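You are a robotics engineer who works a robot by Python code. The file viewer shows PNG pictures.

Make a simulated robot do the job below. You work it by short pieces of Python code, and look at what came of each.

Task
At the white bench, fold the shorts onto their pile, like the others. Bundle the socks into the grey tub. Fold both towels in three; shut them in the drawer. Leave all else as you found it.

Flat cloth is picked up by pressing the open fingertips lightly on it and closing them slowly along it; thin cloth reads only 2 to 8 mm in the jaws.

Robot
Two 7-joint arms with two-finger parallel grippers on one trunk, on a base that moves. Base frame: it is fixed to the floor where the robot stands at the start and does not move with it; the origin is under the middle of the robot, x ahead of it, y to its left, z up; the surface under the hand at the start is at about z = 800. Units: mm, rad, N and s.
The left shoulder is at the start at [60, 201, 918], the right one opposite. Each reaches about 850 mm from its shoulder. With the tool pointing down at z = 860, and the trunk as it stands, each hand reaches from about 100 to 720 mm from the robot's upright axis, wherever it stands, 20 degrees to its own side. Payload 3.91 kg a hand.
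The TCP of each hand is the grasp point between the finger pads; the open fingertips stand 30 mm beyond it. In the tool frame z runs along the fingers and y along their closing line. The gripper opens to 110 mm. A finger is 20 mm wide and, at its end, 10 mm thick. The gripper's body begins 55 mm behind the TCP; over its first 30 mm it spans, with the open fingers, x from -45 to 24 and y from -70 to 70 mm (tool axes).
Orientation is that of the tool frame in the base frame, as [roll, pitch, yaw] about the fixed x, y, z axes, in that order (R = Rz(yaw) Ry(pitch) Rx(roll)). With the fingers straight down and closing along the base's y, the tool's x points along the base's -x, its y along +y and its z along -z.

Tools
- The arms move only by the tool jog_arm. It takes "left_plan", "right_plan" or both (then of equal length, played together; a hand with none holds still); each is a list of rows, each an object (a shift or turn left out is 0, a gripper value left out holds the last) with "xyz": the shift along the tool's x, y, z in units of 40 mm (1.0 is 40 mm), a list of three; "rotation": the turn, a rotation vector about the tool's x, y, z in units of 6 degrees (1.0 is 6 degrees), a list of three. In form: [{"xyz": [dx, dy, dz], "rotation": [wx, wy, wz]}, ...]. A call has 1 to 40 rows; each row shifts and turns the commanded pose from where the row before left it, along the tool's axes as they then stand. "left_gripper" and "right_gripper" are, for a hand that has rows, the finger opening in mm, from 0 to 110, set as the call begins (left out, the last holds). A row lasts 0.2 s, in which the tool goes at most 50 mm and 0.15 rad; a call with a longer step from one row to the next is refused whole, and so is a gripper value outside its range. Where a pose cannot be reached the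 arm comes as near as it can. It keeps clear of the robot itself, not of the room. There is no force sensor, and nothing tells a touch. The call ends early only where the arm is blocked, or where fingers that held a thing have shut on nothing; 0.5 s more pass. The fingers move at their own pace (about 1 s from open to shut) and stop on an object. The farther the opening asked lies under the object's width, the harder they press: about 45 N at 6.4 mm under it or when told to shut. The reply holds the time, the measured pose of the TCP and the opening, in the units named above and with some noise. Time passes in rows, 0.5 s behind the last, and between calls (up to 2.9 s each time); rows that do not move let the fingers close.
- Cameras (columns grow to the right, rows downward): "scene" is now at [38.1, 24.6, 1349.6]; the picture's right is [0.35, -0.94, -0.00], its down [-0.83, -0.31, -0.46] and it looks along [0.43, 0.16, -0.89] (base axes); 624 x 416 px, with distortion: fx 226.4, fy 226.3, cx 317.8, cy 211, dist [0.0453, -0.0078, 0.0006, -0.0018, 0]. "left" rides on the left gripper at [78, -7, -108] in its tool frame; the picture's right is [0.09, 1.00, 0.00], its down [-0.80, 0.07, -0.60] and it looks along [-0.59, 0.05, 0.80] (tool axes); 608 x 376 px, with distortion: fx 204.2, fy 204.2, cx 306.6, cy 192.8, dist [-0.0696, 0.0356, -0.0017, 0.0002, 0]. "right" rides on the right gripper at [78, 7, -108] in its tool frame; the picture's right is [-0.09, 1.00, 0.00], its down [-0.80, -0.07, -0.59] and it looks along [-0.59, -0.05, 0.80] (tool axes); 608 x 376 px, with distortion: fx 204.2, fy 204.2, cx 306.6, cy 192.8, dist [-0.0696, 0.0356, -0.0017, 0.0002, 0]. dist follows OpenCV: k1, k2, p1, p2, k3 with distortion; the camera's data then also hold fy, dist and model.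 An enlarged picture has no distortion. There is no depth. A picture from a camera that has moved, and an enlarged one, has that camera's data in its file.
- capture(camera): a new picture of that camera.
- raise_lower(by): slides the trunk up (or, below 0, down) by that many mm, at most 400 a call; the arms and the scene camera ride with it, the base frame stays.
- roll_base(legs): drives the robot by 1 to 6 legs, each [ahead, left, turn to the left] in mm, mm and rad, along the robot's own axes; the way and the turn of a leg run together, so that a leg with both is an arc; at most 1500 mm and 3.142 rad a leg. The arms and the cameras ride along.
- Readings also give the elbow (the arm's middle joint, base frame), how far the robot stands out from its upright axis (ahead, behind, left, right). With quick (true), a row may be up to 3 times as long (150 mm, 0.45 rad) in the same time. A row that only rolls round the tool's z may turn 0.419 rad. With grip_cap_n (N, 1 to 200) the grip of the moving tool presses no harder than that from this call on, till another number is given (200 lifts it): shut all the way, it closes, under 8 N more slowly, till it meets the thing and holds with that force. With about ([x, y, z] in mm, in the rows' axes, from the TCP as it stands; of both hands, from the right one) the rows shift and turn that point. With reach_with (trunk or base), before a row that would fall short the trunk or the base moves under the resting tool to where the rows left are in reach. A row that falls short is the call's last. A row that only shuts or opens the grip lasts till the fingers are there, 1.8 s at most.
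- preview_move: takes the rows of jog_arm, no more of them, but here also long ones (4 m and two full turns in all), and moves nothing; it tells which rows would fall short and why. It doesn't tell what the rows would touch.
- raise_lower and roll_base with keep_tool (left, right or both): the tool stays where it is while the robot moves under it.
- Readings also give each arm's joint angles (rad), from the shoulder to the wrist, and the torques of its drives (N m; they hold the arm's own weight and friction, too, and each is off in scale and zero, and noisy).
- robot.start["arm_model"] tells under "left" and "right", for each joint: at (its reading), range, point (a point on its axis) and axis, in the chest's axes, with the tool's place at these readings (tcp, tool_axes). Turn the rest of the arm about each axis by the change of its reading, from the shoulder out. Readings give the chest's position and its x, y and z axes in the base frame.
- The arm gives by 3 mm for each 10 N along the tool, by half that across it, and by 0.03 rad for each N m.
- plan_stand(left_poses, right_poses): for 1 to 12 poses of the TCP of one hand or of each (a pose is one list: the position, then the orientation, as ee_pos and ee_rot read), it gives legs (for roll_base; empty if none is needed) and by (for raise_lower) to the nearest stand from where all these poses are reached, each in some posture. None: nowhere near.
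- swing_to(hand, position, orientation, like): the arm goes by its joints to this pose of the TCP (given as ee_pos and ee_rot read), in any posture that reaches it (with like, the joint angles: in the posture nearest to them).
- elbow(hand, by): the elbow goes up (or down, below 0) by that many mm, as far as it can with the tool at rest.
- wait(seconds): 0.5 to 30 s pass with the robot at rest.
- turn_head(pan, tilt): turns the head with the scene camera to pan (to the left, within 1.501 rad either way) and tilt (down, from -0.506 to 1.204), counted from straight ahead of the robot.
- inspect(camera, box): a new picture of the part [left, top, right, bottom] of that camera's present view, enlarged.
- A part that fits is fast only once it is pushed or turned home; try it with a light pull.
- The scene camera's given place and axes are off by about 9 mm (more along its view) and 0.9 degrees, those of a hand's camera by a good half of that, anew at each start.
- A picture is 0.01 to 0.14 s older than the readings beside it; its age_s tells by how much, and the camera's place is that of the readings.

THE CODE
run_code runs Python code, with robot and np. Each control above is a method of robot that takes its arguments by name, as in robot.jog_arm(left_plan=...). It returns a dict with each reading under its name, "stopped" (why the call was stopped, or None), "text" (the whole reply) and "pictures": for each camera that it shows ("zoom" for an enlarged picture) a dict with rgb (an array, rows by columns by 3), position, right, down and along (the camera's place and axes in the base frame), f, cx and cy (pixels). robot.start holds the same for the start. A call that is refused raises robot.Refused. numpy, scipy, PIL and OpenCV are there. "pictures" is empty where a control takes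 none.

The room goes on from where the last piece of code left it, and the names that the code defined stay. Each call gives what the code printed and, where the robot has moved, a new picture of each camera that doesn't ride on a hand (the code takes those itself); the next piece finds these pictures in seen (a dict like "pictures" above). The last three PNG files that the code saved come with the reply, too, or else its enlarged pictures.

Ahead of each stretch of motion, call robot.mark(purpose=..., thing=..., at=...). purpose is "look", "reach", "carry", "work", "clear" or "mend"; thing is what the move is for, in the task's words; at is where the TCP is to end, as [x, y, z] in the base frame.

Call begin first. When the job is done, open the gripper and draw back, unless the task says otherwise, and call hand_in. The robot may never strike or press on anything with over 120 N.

Request:
begin()

```text
The code runs in /workdir/runs/start0.
time: 0.0
left_ee_pos: [505.7, 263.8, 861.7]
left_ee_rot: [-3.142, -0.003, -3.14]
left_width: 110.2
left_joint angles: [-0.028, 0.501, -0.063, 1.515, -0.353, 1.141, 0.126]
left_joint torques: [-5.36, -16.18, 3.21, -7.18, -0.05, -0.42, 0.2]
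left_elbow: [223.0, 299.0, 1198.0]
right_ee_pos: [497.1, -144.0, 856.5]
right_ee_rot: [3.142, 0.0, 3.142]
right_width: 110.2
right_joint angles: [-0.161, 0.576, 0.105, 1.564, -0.442, 1.133, 0.466]
right_joint torques: [-4.26, -10.98, 3.44, -6.46, 0.14, 0.07, -0.12]
right_elbow: [242.0, -271.0, 1194.0]
trunk travel left (down, up): [-362.0, 228.0]
robot x, y, heading: [0.3, 1.9, 0.0]
stands out: [550.0, 290.0, 360.0, 340.0]
chest position: [2.0, 0.2, 917.9]
chest axes: [[1.0, 0.0, -0.0022], [0.0, 1.0, -0.0002], [0.0022, 0.0002, 1.0]]
head pan, tilt: [0.356, 1.093]
at 0 s; pictures: scene
```

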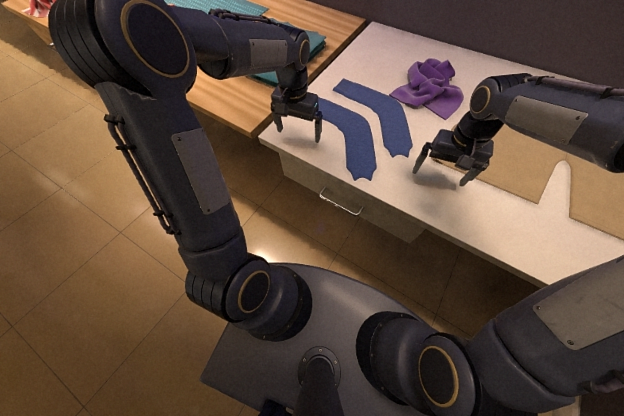

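```python
import json
from PIL import Image
print(robot.start.keys())
for k,v in robot.start.items():
    if k not in ('pictures','text'): print(k, v)
print(robot.start['pictures'].keys())
p=robot.start['pictures']['scene']
print({k:v for k,v in p.items() if k!='rgb'})
print([m for m in dir(robot) if not m.startswith('_')])
for c in ['left','right']:
    r=robot.capture(camera=c)
    Image.fromarray(r['pictures'][c]['rgb']).resize((1216,752),Image.LANCZOS).save(f'{c}.png')
    print({k:v for k,v in r['pictures'][c].items() if k!='rgb'})
Image.fromarray(p['rgb']).resize((1248,832),Image.LANCZOS).save('s.png')
```

```text
dict_keys(['stopped', 'text', 'time', 'left_ee_pos', 'left_ee_rot', 'left_width', 'left_joint angles', 'left_joint torques', 'left_elbow', 'right_ee_pos', 'right_ee_rot', 'right_width', 'right_joint angles', 'right_joint torques', 'right_elbow', 'trunk travel left (down, up)', 'robot x, y, heading', 'stands out', 'chest position', 'chest axes', 'head pan, tilt', 'pictures', 'arm_model'])
stopped None
time 0.0
left_ee_pos [505.7, 263.8, 861.7]
left_ee_rot [-3.142, -0.003, -3.14]
left_width 110.2
left_joint angles [-0.028, 0.501, -0.063, 1.515, -0.353, 1.141, 0.126]
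left_joint torques [-5.36, -16.18, 3.21, -7.18, -0.05, -0.42, 0.2]
left_elbow [223.0, 299.0, 1198.0]
right_ee_pos [497.1, -144.0, 856.5]
right_ee_rot [3.142, 0.0, 3.142]
right_width 110.2
right_joint angles [-0.161, 0.576, 0.105, 1.564, -0.442, 1.133, 0.466]
right_joint torques [-4.26, -10.98, 3.44, -6.46, 0.14, 0.07, -0.12]
right_elbow [242.0, -271.0, 1194.0]
trunk travel left (down, up) [-362.0, 228.0]
robot x, y, heading [0.3, 1.9, 0.0]
stands out [550.0, 290.0, 360.0, 340.0]
chest position [2.0, 0.2, 917.9]
chest axes [[1.0, 0.0, -0.0022], [0.0, 1.0, -0.0002], [0.0022, 0.0002, 1.0]]
head pan, tilt [0.356, 1.093]
arm_model {'left': {'at': [-0.02845, 0.50178, -0.06283, 1.5146, -0.35273, 1.14145, 0.12497], 'range': [[-2.25147, 2.25147], [-1.46608, 2.05949], [-2.56563, 2.56563], [0.03491, 2.6529], [-2.86234, 2.86234], [-2.00713, 2.00713], [-3.00197, 3.00197]], 'point': [[58.3, 146.0, -150.8], [58.0, 201.2, 0.4], [106.6, 230.3, 84.5], [219.9, 298.4, 280.7], [310.1, 287.2, 239.3], [501.6, 263.3, 151.3], [501.8, 263.3, 81.3]], 'axis': [[-0.002, 0.3427, 0.9395], [0.0291, 0.9391, -0.3425], [-0.479, -0.2876, -0.8294], [-0.0261, 0.949, -0.314], [-0.903, 0.1124, 0.4147], [0.1237, 0.9923, 0.0004], [-0.0017, -0.0002, 1.0]], 'slides': [False, False, False, False, False, False, False], 'tcp': [502.0, 263.3, -53.7], 'tool_axes': [[-1.0, -0.0009, -0.0017], [-0.0009, 1.0, 0.0002], [0.0017, 0.0002, -1.0]]}, 'right': {'at': [-0.15987, 0.57648, 0.10542, 1.56329, -0.4407, 1.13307, 0.46583], 'range': [[-2.25147, 2.25147], [-1.46608, 2.05949], [-2.56563, 2.56563], [0.03491, 2.6529], [-2.86234, 2.86234], [-2.00713, 2.00713], [-3.00197, 3.00197]], 'point': [[58.3, -146.4, -150.9], [58.0, -201.6, 0.3], [112.4, -222.5, 83.3], [239.3, -271.3, 276.9], [320.3, -230.7, 235.0], [492.4, -144.4, 145.9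], [492.8, -144.4, 75.9]], 'axis': [[0.002, 0.3431, -0.9393], [-0.1599, 0.9273, 0.3384], [0.5363, -0.2062, 0.8184], [-0.2463, 0.8893, 0.3854], [0.8113, 0.4067, -0.42], [-0.449, 0.8936, -0.0019], [0.0047, 0.0002, -1.0]], 'slides': [False, False, False, False, False, False, False], 'tcp': [493.4, -144.4, -59.1], 'tool_axes': [[-1.0, 0.0002, -0.0047], [0.0002, 1.0, 0.0002], [0.0047, 0.0002, -1.0]]}}
dict_keys(['scene', 'right', 'left'])
{'position': array([  38.1,   24.6, 1349.6]), 'right': array([ 3.484e-01, -9.373e-01, -5.000e-04]), 'down': array([-0.8329, -0.3094, -0.4589]), 'along': array([ 0.43  ,  0.1603, -0.8885]), 'f': 226.4, 'cx': 317.8, 'cy': 211.0, 'fy': 226.3, 'dist': array([ 0.0453, -0.0078,  0.0006, -0.0018,  0.    ]), 'model': 'radial', 'age_s': 0.036}
['Refused', 'start']
{'position': array([428.4, 257.3, 970.5]), 'right': array([-8.92e-02,  9.96e-01,  7.00e-04]), 'down': array([0.8029, 0.0715, 0.5919]), 'along': array([ 0.5894,  0.0533, -0.8061]), 'f': 204.2, 'cx': 306.6, 'cy': 192.8, 'fy': 204.2, 'dist': array([-0.0696,  0.0356, -0.0017,  0.0002,  0.    ]), 'model': 'radial', 'age_s': 0.03}
{'position': array([ 419.9, -137.9,  963.8]), 'right': array([8.780e-02, 9.961e-01, 5.000e-04]), 'down': array([ 0.8012, -0.0709,  0.5942]), 'along': array([ 0.592 , -0.0518, -0.8044]), 'f': 204.2, 'cx': 306.6, 'cy': 192.8, 'fy': 204.2, 'dist': array([-0.0696,  0.0356, -0.0017,  0.0002,  0.    ]), 'model': 'radial', 'age_s': 0.038}
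at 0 s; pictures: left.png, right.png, s.png
```

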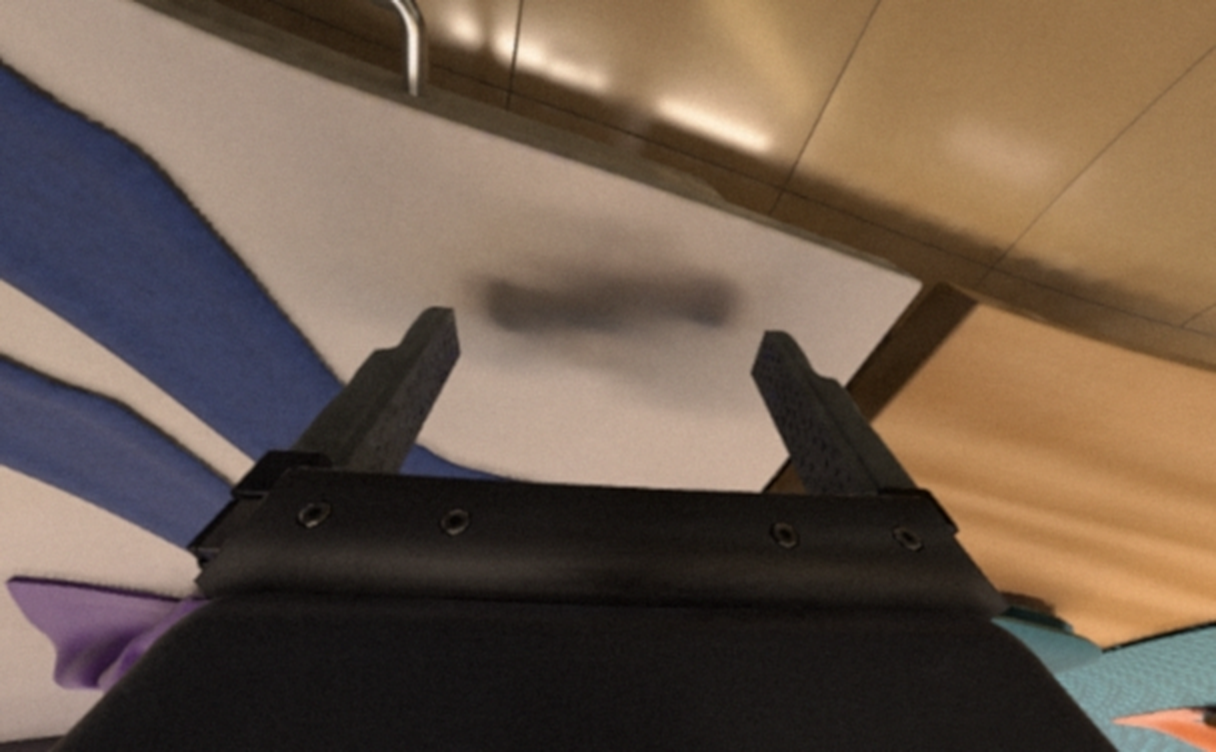

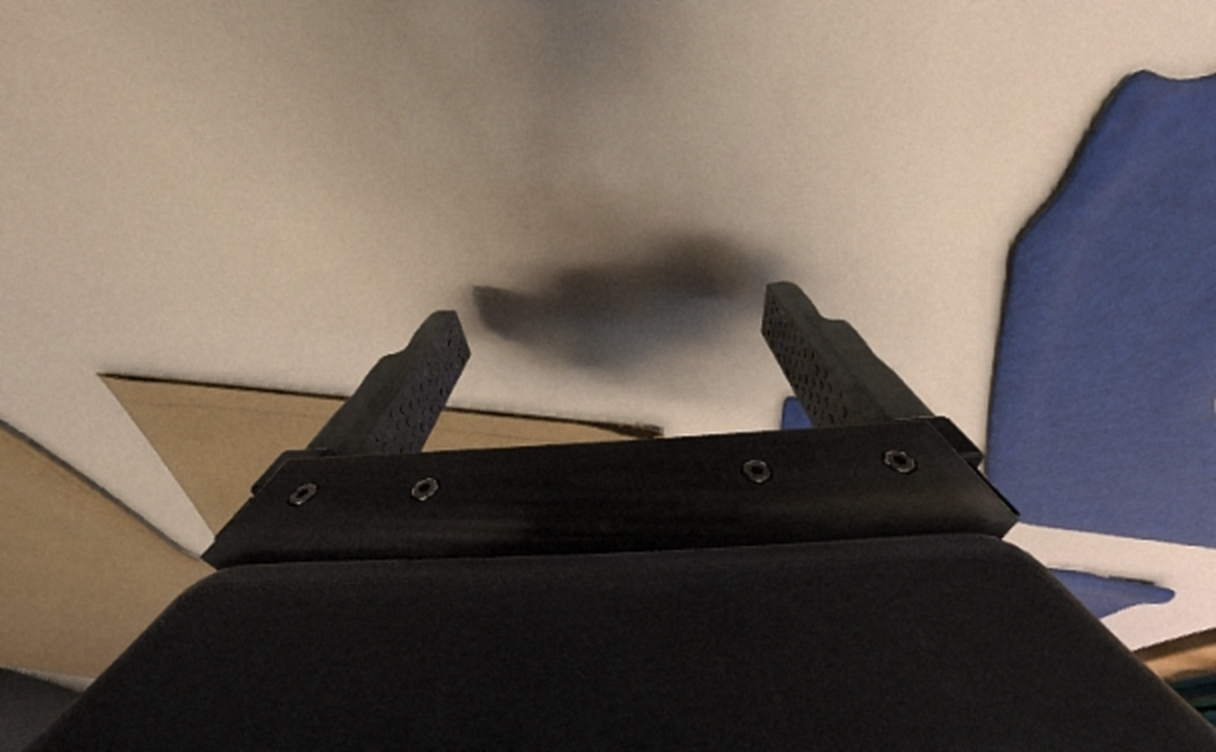

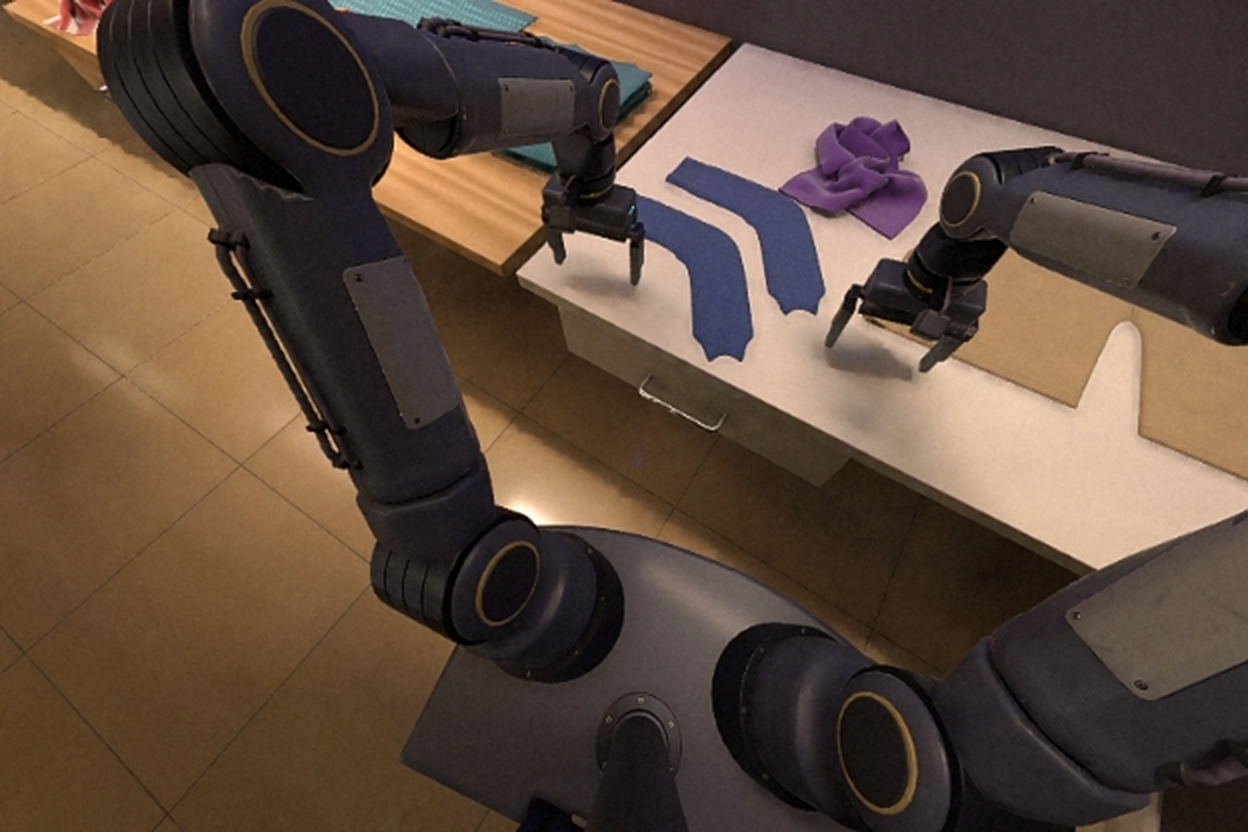

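```python
import cv2
from scipy.spatial.transform import Rotation as Rot
def save(p,name,s=2):
    im=Image.fromarray(p['rgb']); im.resize((im.width*s,im.height*s),Image.LANCZOS).save(name)
def ray(p,u,v):
    K=np.array([[p['f'],0,p['cx']],[0,p.get('fy',p['f']),p['cy']],[0,0,1.]])
    d=p.get('dist',None)
    if d is None: d=np.zeros(5)
    xy=cv2.undistortPointsIter(np.array([[[u,v]]],float),K,np.array(d,float),None,None,(cv2.TERM_CRITERIA_COUNT|cv2.TERM_CRITERIA_EPS,50,1e-9))[0,0]
    r=xy[0]*np.array(p['right'])+xy[1]*np.array(p['down'])+np.array(p['along'])
    return r/np.linalg.norm(r)
def onz(p,u,v,z=800):
    r=ray(p,u,v); o=np.array(p['position']); t=(z-o[2])/r[2]; return o+t*r
def proj(p,P):
    P=np.atleast_2d(np.array(P,float))-np.array(p['position'])
    X=P@np.array(p['right']);Y=P@np.array(p['down']);Z=P@np.array(p['along'])
    x=X/Z;y=Y/Z
    d=p.get('dist',None)
    if d is None: d=np.zeros(5)
    k1,k2,p1,p2,k3=d
    r2=x*x+y*y
    f=1+k1*r2+k2*r2*r2+k3*r2**3
    xd=x*f+2*p1*x*y+p2*(r2+2*x*x); yd=y*f+p1*(r2+2*y*y)+2*p2*x*y
    u=p['f']*xd+p['cx']; v=p.get('fy',p['f'])*yd+p['cy']
    bad=(Z<=1)|(r2>4.5)
    u[bad]=-1e4; v[bad]=-1e4
    return np.stack([u,v],1)
def ortho(p,xr,yr,z=800,res=1.0,grid=100,name=None):
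    # top view: up=+x, left=+y
    xs=np.arange(xr[1],xr[0],-res); ys=np.arange(yr[1],yr[0],-res)
    X,Y=np.meshgrid(xs,ys,indexing='ij')
    uv=proj(p,np.stack([X.ravel(),Y.ravel(),np.full(X.size,z)],1)).reshape(X.shape+(2,)).astype(np.float32)
    im=cv2.remap(np.ascontiguousarray(p['rgb']),uv[...,0],uv[...,1],cv2.INTER_CUBIC)
    if grid:
        im=im.copy(); ov=im.copy()
        for x in np.arange(np.ceil(xr[0]/grid)*grid,xr[1],grid):
            r=int(round((xr[1]-x)/res)); cv2.line(ov,(0,r),(im.shape[1],r),(0,255,0),1)
        for y in np.arange(np.ceil(yr[0]/grid)*grid,yr[1],grid):
            c=int(round((yr[1]-y)/res)); cv2.line(ov,(c,0),(c,im.shape[0]),(0,255,0),1)
        im=cv2.addWeighted(im,0.7,ov,0.3,0)
        for x in np.arange(np.ceil(xr[0]/grid)*grid,xr[1],grid):
            r=int(round((xr[1]-x)/res)); cv2.putText(im,str(int(x)),(2,r-2),0,0.45,(255,255,0),1)
        for y in np.arange(np.ceil(yr[0]/grid)*grid,yr[1],grid):
            c=int(round((yr[1]-y)/res)); cv2.putText(im,str(int(y)),(c+2,14),0,0.45,(255,255,0),1)
    if name: Image.fromarray(im).save(name)
    return im
P0=robot.start['pictures']['scene']
robot.mark(purpose='look',thing='white bench',at=[497,-144,857])
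r=robot.turn_head(pan=-0.75,tilt=0.8)
print(r['text'])
P1=robot.capture(camera='scene')['pictures']['scene']
save(P1,'s.png')
```

```text
time: 1.7
left_ee_pos: [505.7, 263.6, 861.9]
left_ee_rot: [-3.142, -0.003, -3.14]
left_width: 110.2
left_joint angles: [-0.028, 0.503, -0.063, 1.513, -0.353, 1.143, 0.126]
left_joint torques: [-5.42, -16.22, 3.18, -7.24, -0.05, -0.41, 0.21]
left_elbow: [223.0, 299.0, 1198.0]
right_ee_pos: [497.1, -144.1, 856.8]
right_ee_rot: [3.142, 0.0, 3.142]
right_width: 110.2
right_joint angles: [-0.161, 0.576, 0.105, 1.562, -0.44, 1.134, 0.466]
right_joint torques: [-4.07, -10.93, 3.77, -6.43, 0.11, 0.1, -0.05]
right_elbow: [242.0, -271.0, 1194.0]
trunk travel left (down, up): [-362.0, 228.0]
robot x, y, heading: [0.3, 1.9, 0.0]
stands out: [550.0, 290.0, 360.0, 340.0]
chest position: [2.0, 0.2, 917.9]
chest axes: [[1.0, 0.0, -0.0022], [0.0, 1.0, -0.0002], [0.0022, 0.0002, 1.0]]
head pan, tilt: [-0.749, 0.801]
at 2 s; pictures: scene, s.png
```

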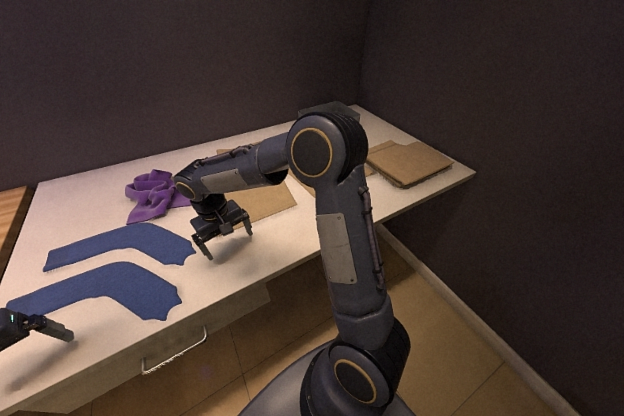

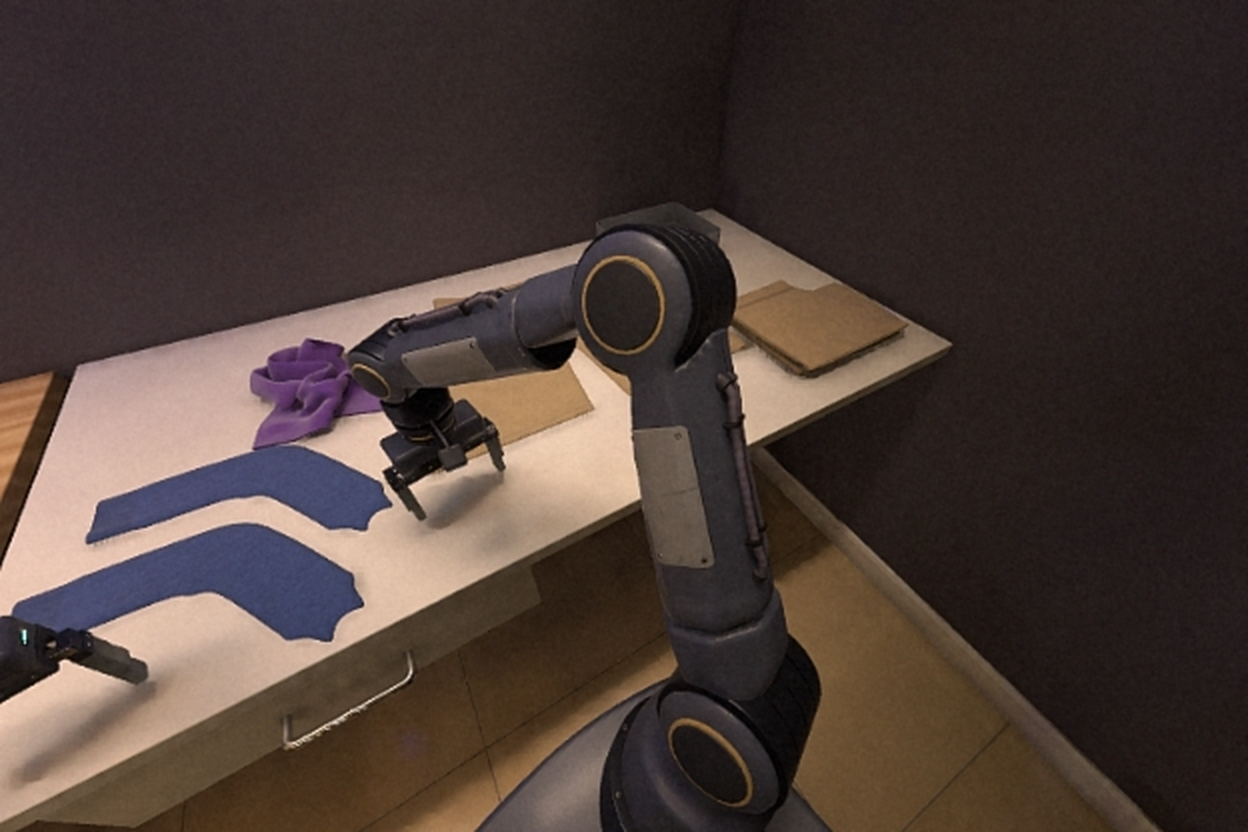

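```python
a=ortho(P0,(200,1200),(-1400,700),res=1.5,name='a.png')
b=ortho(P1,(200,1200),(-1400,700),res=1.5,name='b.png')
r=robot.inspect(camera='scene',box=[280,85,490,215])
Z=r['pictures']['zoom']; print({k:v for k,v in Z.items() if k!='rgb'},Z['rgb'].shape)
save(Z,'z.png',1)
```

```text
{'position': array([  38.4,  -60.6, 1372.9]), 'right': array([-0.6811, -0.7322,  0.0016]), 'down': array([-0.5276,  0.4893, -0.6945]), 'along': array([ 0.5077, -0.4739, -0.7195]), 'f': 683.2, 'cx': 113.7, 'cy': 388.5, 'age_s': 0.042} (414, 624, 3)
at 2 s; pictures: a.png, b.png, z.png
```

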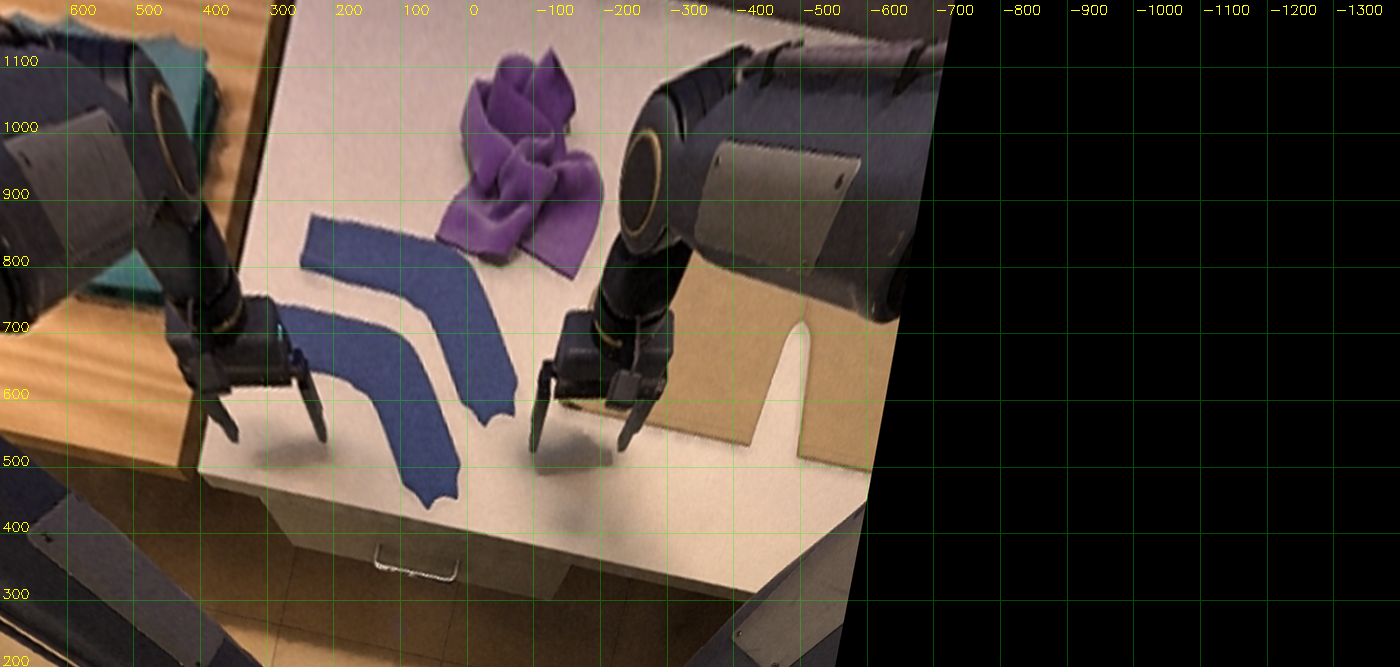

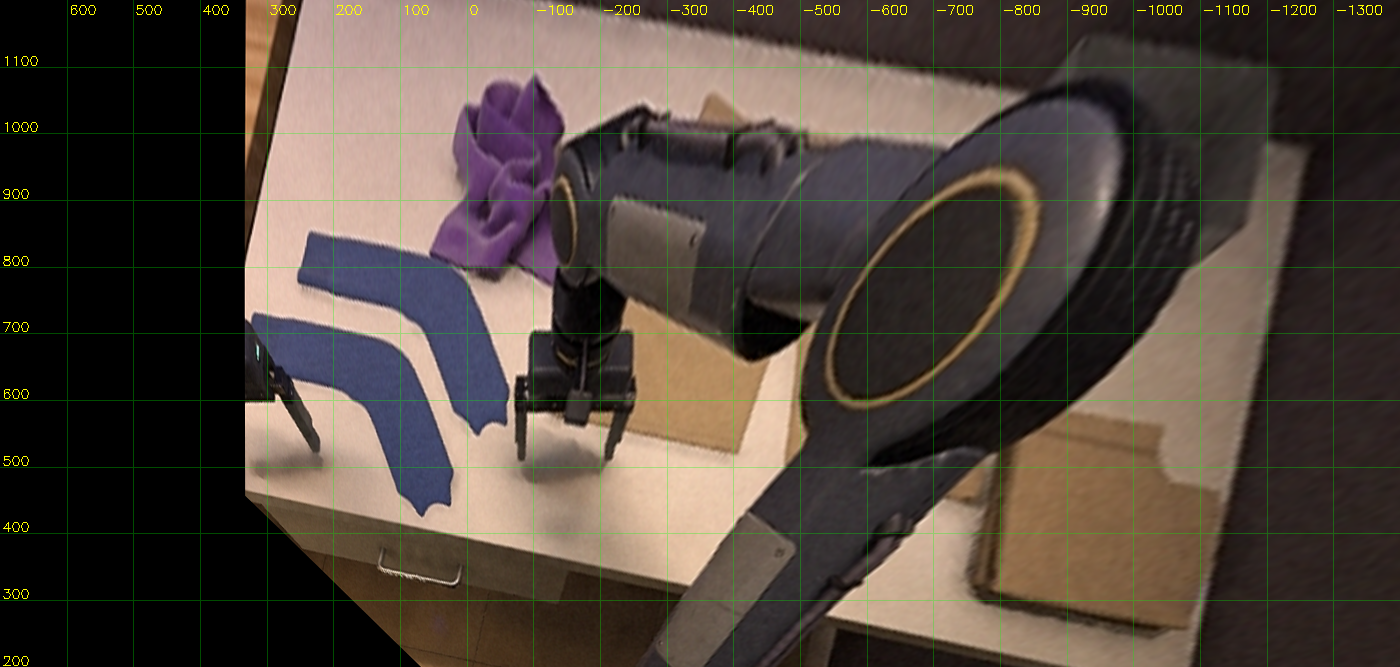

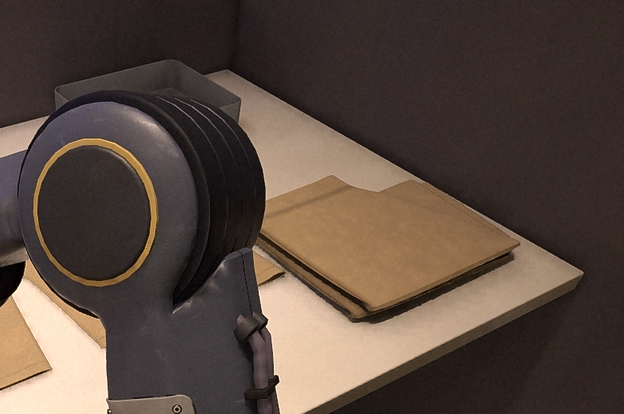

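```python
r=robot.inspect(camera='scene',box=[105,155,205,235]); Z=r['pictures']['zoom']; save(Z,'z0.png',2)
robot.mark(purpose='look',thing='towels',at=[497,-144,857])
r=robot.turn_head(pan=0.15,tilt=0.7)
P2=robot.capture(camera='scene')['pictures']['scene']
save(P2,'s.png')
uv=proj(P2,[950,-70,810])[0]; print(uv)
r=robot.inspect(camera='scene',box=[int(uv[0]-55),int(uv[1]-37),int(uv[0]+55),int(uv[1]+37)]); Z2=r['pictures']['zoom']; save(Z2,'z.png',2)
```

```text
[364.88602058 184.6504421 ]
at 3 s; pictures: scene, z0.png, s.png, z.png
```

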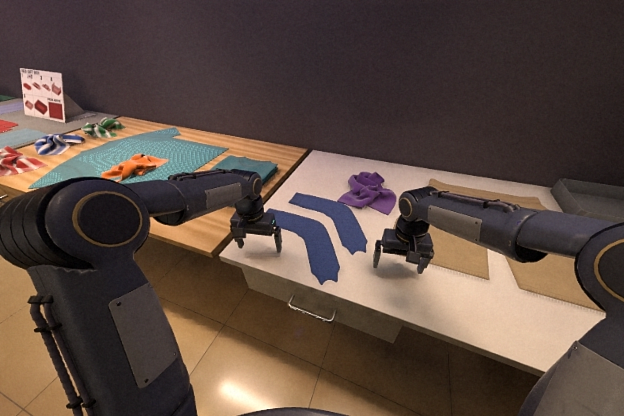

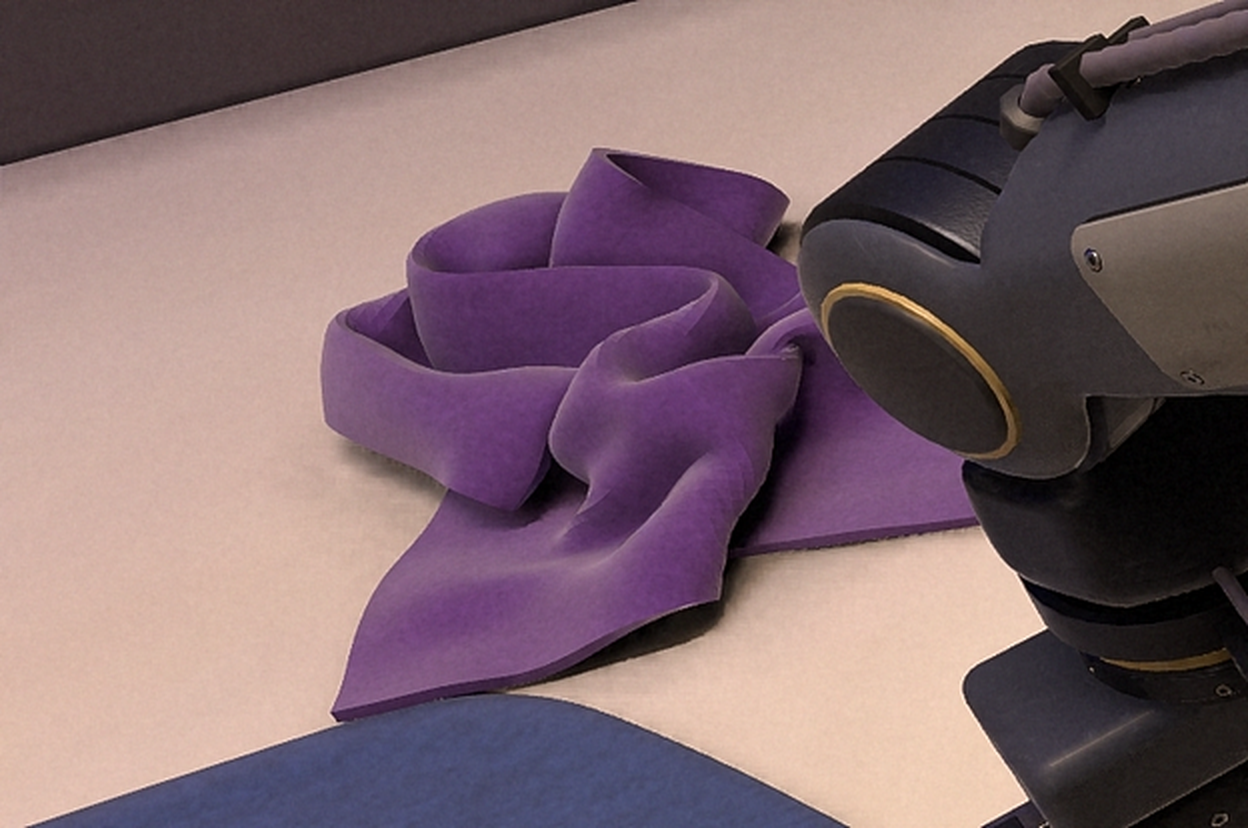

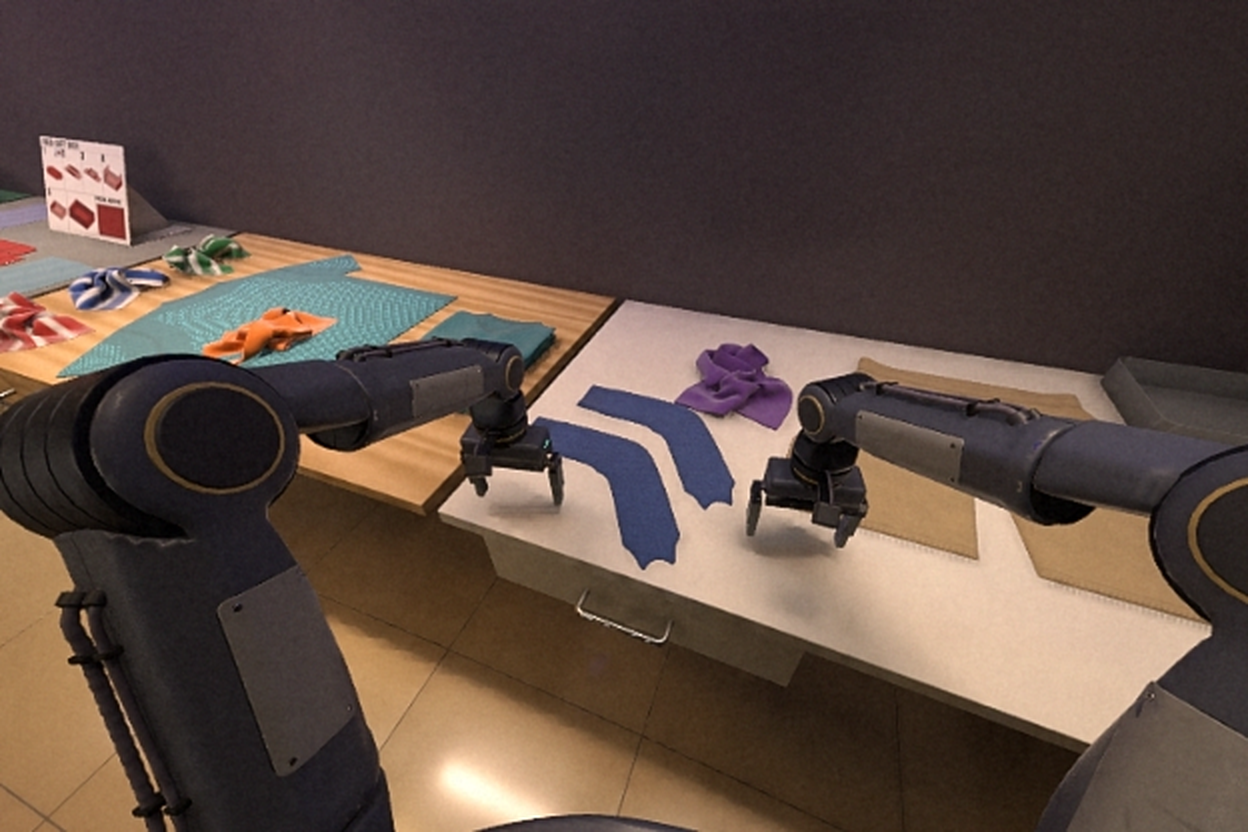

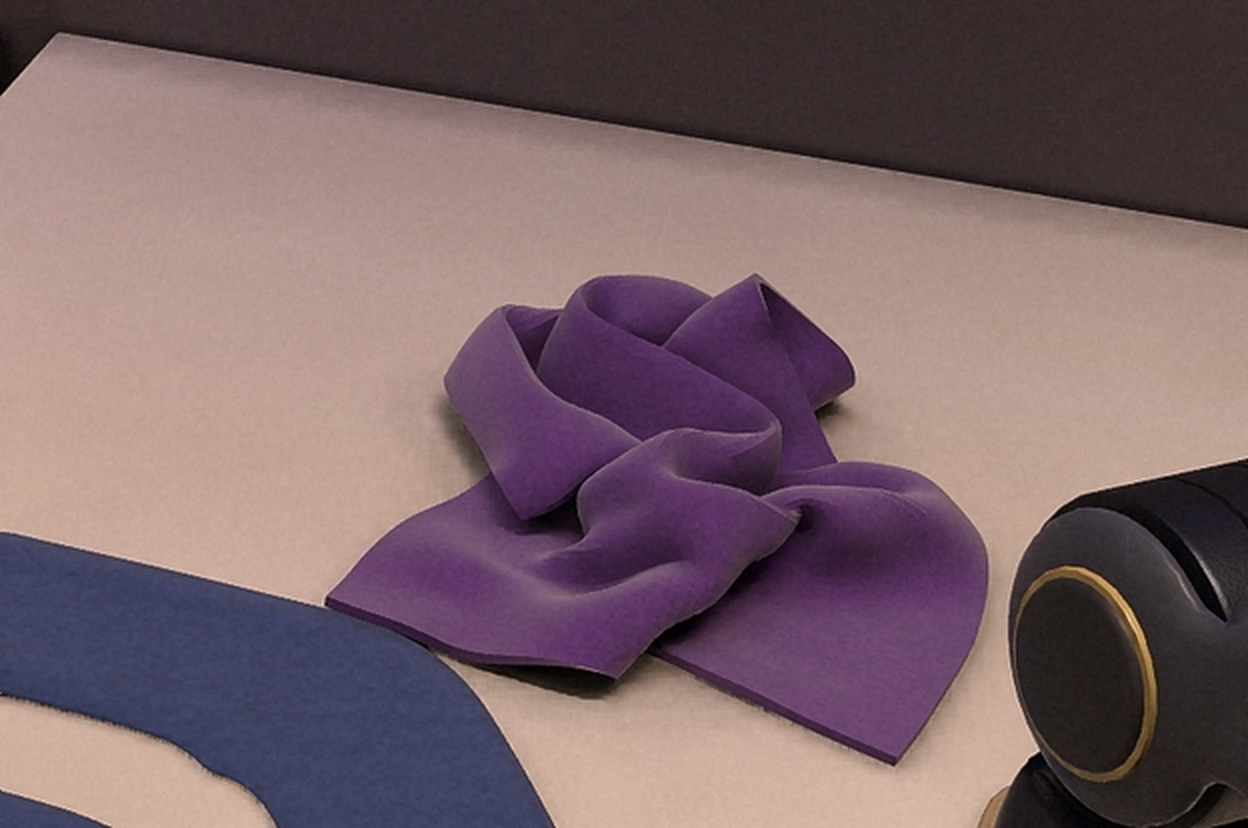

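```python
def zoom(cam,box,name=None,s=2):
    r=robot.inspect(camera=cam,box=[int(b) for b in box]); Z=r['pictures']['zoom']
    if name: save(Z,name,s)
    return Z
def zoomat(cam,p,P,w,name=None,s=2):
    uv=proj(p,P)[0]; H,W=p['rgb'].shape[:2]; h=w*H/W
    l=min(max(uv[0]-w/2,0),W-w); t=min(max(uv[1]-h/2,0),H-h)
    return zoom(cam,[l,t,l+w,t+h],name,s)
def state():
    return robot.capture(camera='scene')
st=state(); print(st.keys())
ZL=zoomat('scene',P2,[505,263,860],104,'zl.png')
ZR=zoomat('scene',P2,[497,-144,860],104,'zr.png')
ZS=zoomat('scene',P2,[620,120,800],156,'zs.png')
for Z,c in ((ZL,[505.7,263.6,861.9]),(ZR,[497.1,-144.1,856.8])):
    for sy in (1,-1):
        print([ (proj(Z,[c[0]+dx,c[1]+sy*55,c[2]-30])[0]*2+0.5).round() for dx in (-10,10)])
```

```text
dict_keys(['stopped', 'text', 'taken', 'pictures'])
[array([427., 496.]), array([457., 439.])]
[array([834., 545.]), array([856., 486.])]
[array([377., 512.]), array([373., 446.])]
[array([845., 569.]), array([831., 500.])]
at 3 s; pictures: zl.png, zr.png, zs.png
```

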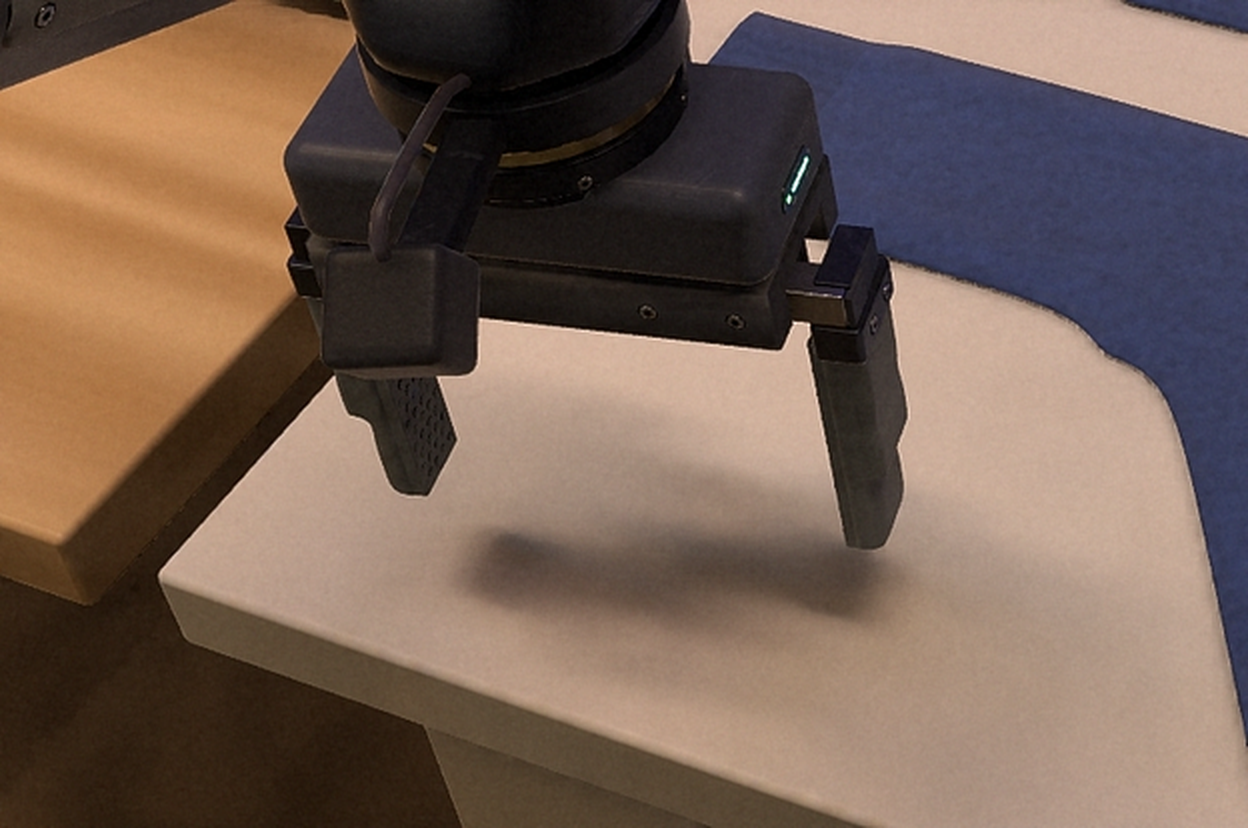

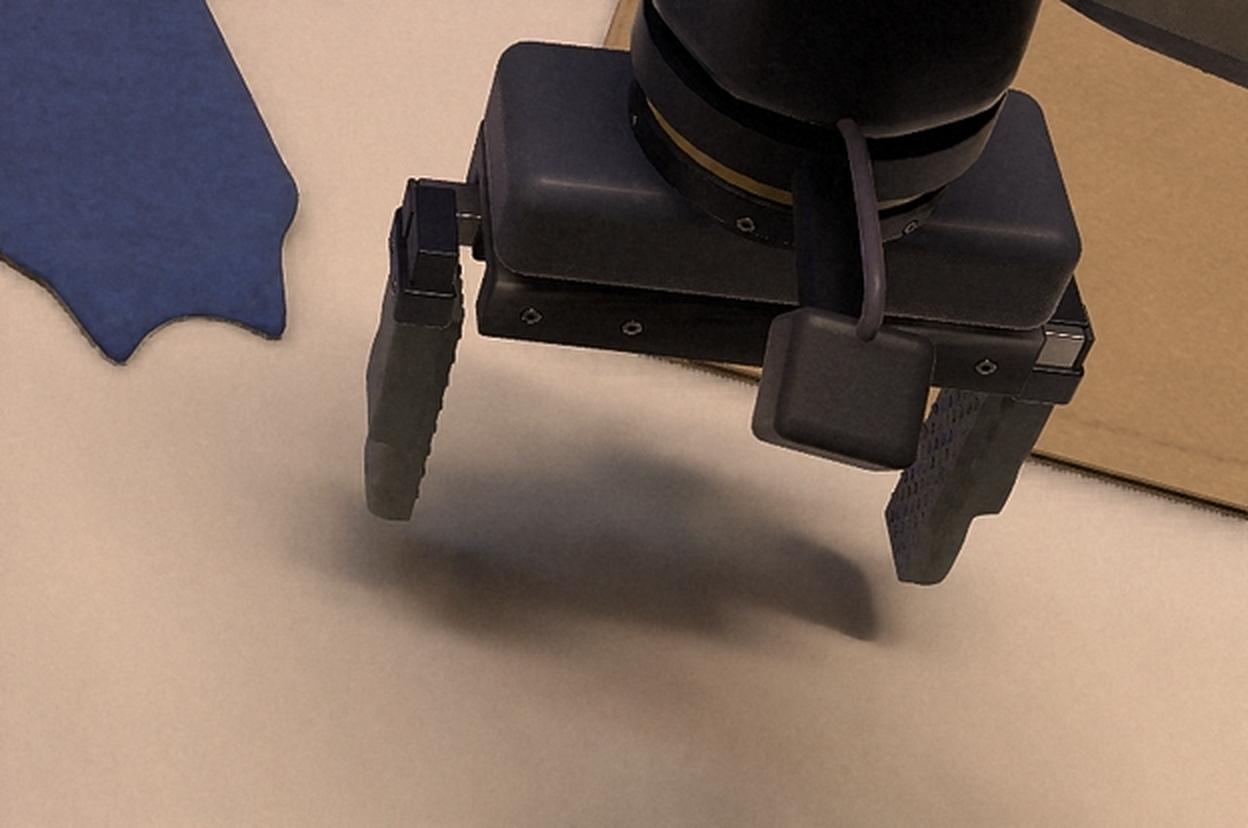

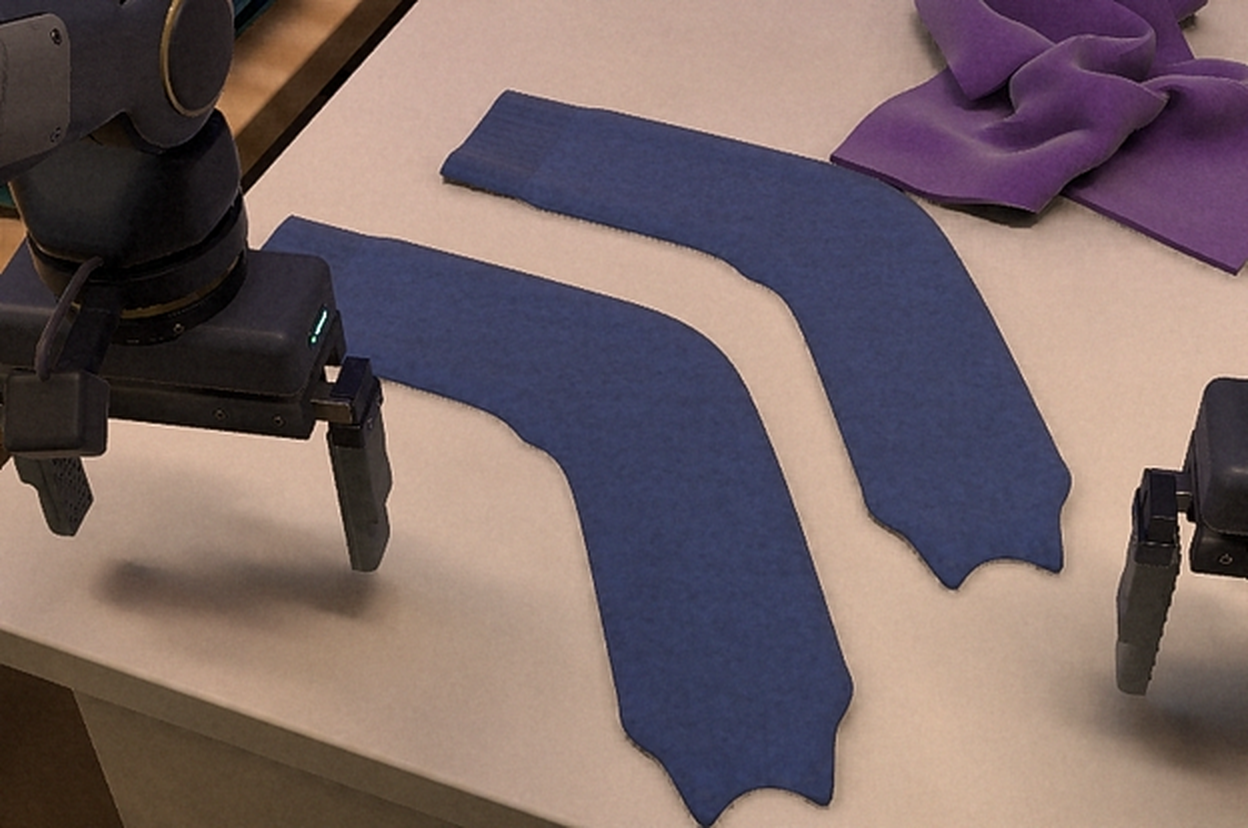

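```python
from scipy.optimize import least_squares
HL0=robot.start['pictures']['left']; HR0=robot.start['pictures']['right']
def corr(p,c):
    R=np.stack([p['right'],p['down'],p['along']],1)
    q=dict(p); q['position']=np.array(p['position'])+R@c[:3]
    R2=R@Rot.from_rotvec(c[3:6]).as_matrix()
    q['right'],q['down'],q['along']=R2[:,0],R2[:,1],R2[:,2]
    return q
def h(u,v,s=2): return np.array([(u+.5)/s-.5,(v+.5)/s-.5])
known=[(ZL,h(428,494),[496.7,263.6+55,831.9]),(ZL,h(846,545),[496.7,263.6-55,831.9]),(ZL,h(456,440),[515.7,263.6+55,833]),
(ZR,h(410,519),[488.1,-144.1+55,826.8]),(ZR,h(897,580),[488.1,-144.1-55,826.8]),(ZR,h(886,515),[507.1,-199.1,828]),
(P0,h(632,285),[496.7,208.6,831.9]),(P0,h(832,347),[488.1,-89.1,826.8]),(P0,h(920,370),[488.1,-199.1,826.8]),
(P1,h(423,517),[488.1,-89.1,826.8]),(P1,h(499,470),[488.1,-199.1,826.8])]
feat=[[(ZS,h(507,91)),(P0,h(686,157)),(P1,h(98,500))],
[(ZS,h(441,176)),(P0,h(666,179)),(P1,h(86,541))],
[(ZS,h(955,588)),(P0,h(786,314)),(P1,h(364,530))],
[(ZS,h(1060,572)),(P0,h(816,314)),(P1,h(391,505)),(HR0,h(785,397))],
[(ZS,h(708,826)),(P0,h(709,361)),(P1,h(331,641))],
[(ZS,h(829,805)),(P0,h(742,361)),(P1,h(364,604))],
[(ZS,h(292,216)),(P1,h(17,603))],
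[(ZL,h(160,575)),(P0,h(517,272)),(HL0,h(921,284))],
[(Z2,h(58,33)),(P0,h(745,43)),(P1,h(77,366))],
[(Z2,h(895,765)),(P0,h(892,239))],
[(P0,h(1075,407)),(P1,h(594,409)),(P2,h(977,558)),(HR0,h(100,374))]]
feat[3]=feat[3][:3]
def res(x):
    c=x[:6]; z=x[6]; out=[]
    def pr(p,P):
        if p is HL0 or p is HR0: return proj(p,P)[0],2.5
        return proj(corr(p,c),P)[0],(0.6 if p['f']<300 else 2.0)
    for p,uv,P in known:
        a,s=pr(p,P); out+=list((a-uv)/s)
    for i,f in enumerate(feat):
        P=[x[7+2*i],x[8+2*i],z+(0 if i in(7,8,9) else 2)]
        for p,uv in f:
            a,s=pr(p,P); out+=list((a-uv)/s)
    out+=list(c[:3]/8)+list(c[3:]/0.012)+[(z-800)/10]
    return np.array(out)
x0=np.r_[np.zeros(6),800,np.concatenate([onz(f[0][0],*f[0][1])[:2] for f in feat])]
s=least_squares(res,x0,x_scale=np.r_[1,1,1,.002,.002,.002,np.ones(len(x0)-6)])
print(s.x[:7].round(4)); print(res(s.x).round(1)); print(s.x[7:].reshape(-1,2).round())
cov=np.linalg.inv(s.jac.T@s.jac); print(np.sqrt(np.diag(cov))[:7])
CS=s.x[:6].copy()
```

```text
[ 3.797600e+00 -8.378000e-01  1.749630e+01 -4.200000e-03 -1.170000e-02
  2.000000e-03  8.069367e+02]
[ 0.   0.5 -1.1  0.2  0.1 -0.5  0.8  0.1 -0.  -0.4 -0.4 -1.9 -1.6 -0.5
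  0.6  0.3 -1.   0.4  3.5 -0.7  0.4  1.5 -0.2 -0.2  1.  -0.4 -0.1  0.8
  0.4 -1.3 -0.1  0.2  0.3  0.9 -0.6 -0.1 -0.1  0.1  0.5 -0.3 -0.1 -0.3
  0.2  0.2  0.   0.2 -0.4  0.8  1.1  0.5 -1.  -0.6  0.4  0.   0.4  0.2
 -0.6  0.3 -0.2  0.9 -0.2 -0.6 -0.5 -0.6  0.1  0.3 -0.9 -0.7 -0.2  0.3
  0.1 -0.  -0.  -0.3  0.2 -0.4 -0.3  0.5  0.1 -0.  -1.   0.5  0.6  1.6
  0.5  1.9  0.5 -0.1  2.2 -0.3 -1.   0.2  0.7]
[[ 840.  228.]
 [ 768.  245.]
 [ 541.  -19.]
 [ 555.  -61.]
 [ 422.   61.]
 [ 438.   19.]
 [ 720.  308.]
 [ 481.  392.]
 [1250.  228.]
 [ 748. -144.]
 [ 512. -392.]]
[1.48506544e+00 1.76949864e+00 6.80920681e-01 2.58230414e-03
 1.97418312e-03 8.99529210e-04 1.84870756e+00]
at 3 s; pictures: none, as the robot has not moved
```

```python
ZT=805.
def C(p): return corr(p,CS)
fl=np.array([481,392.]); fr=onz(C(P1),*h(952,345),ZT+2); br=onz(C(P1),*h(711,209),ZT+2)
print(fr,br, np.degrees(np.arctan2(*(fl-fr[:2])[::-1]))-90, np.linalg.norm(fl-fr[:2]))
TH=np.radians(-12.1)
RB=Rot.from_euler('z',TH).as_matrix(); OB=np.array([481,392,0.])
def B2W(b): return np.array(b,float)@RB.T+OB
def W2B(w): return (np.array(w,float)-OB)@RB
def toB(p):
    q=dict(p); q['position']=W2B(p['position'])
    for k in('right','down','along'): q[k]=np.array(p[k])@RB
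    return q
def CB(p): return toB(C(p))
print('robot',W2B([0,0,0]), W2B(fr),W2B(br))
for z in (700,720,750,780):
    print(z,[onz(C(P0),*h(*q),z).round() for q in [(402,760),(540,525),(700,560),(820,632)]],onz(C(P2),*h(600,815),z).round(),onz(C(P1),*h(660,682),z).round())
ortho(CB(P2),(-200,850),(-1650,100),z=ZT,res=1.3,name='a.png')
ortho(CB(P1),(-200,850),(-1650,100),z=ZT,res=1.3,name='b.png')
ortho(C(P0),(-300,400),(-400,400),z=730,res=1,name='c.png');
```

```text
[  170.54495309 -1024.90431105   807.        ] [  943.15517646 -1198.75071001   807.        ] -12.358660117862414 1450.5172052826504
robot [-388.14326022 -484.11755757    0.        ] [   -6.54829518 -1450.50242421   807.        ] [  785.3384621  -1458.53307418   807.        ]
700 [array([-139.,  241.,  700.]), array([150., 215., 700.]), array([183., -10., 700.]), array([ 153., -175.,  700.])] [184.  75. 700.] [ 152. -205.  700.]
720 [array([-133.,  234.,  720.]), array([147., 209., 720.]), array([179.,  -9., 720.]), array([ 149., -169.,  720.])] [181.  73. 720.] [ 148. -201.  720.]
750 [array([-124.,  224.,  750.]), array([142., 200., 750.]), array([172.,  -7., 750.]), array([ 144., -159.,  750.])] [177.  70. 750.] [ 143. -195.  750.]
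780 [array([-115.,  214.,  780.]), array([137., 191., 780.]), array([166.,  -5., 780.]), array([ 139., -150.,  780.])] [172.  68. 780.] [ 139. -189.  780.]
at 3 s; pictures: a.png, b.png, c.png
```

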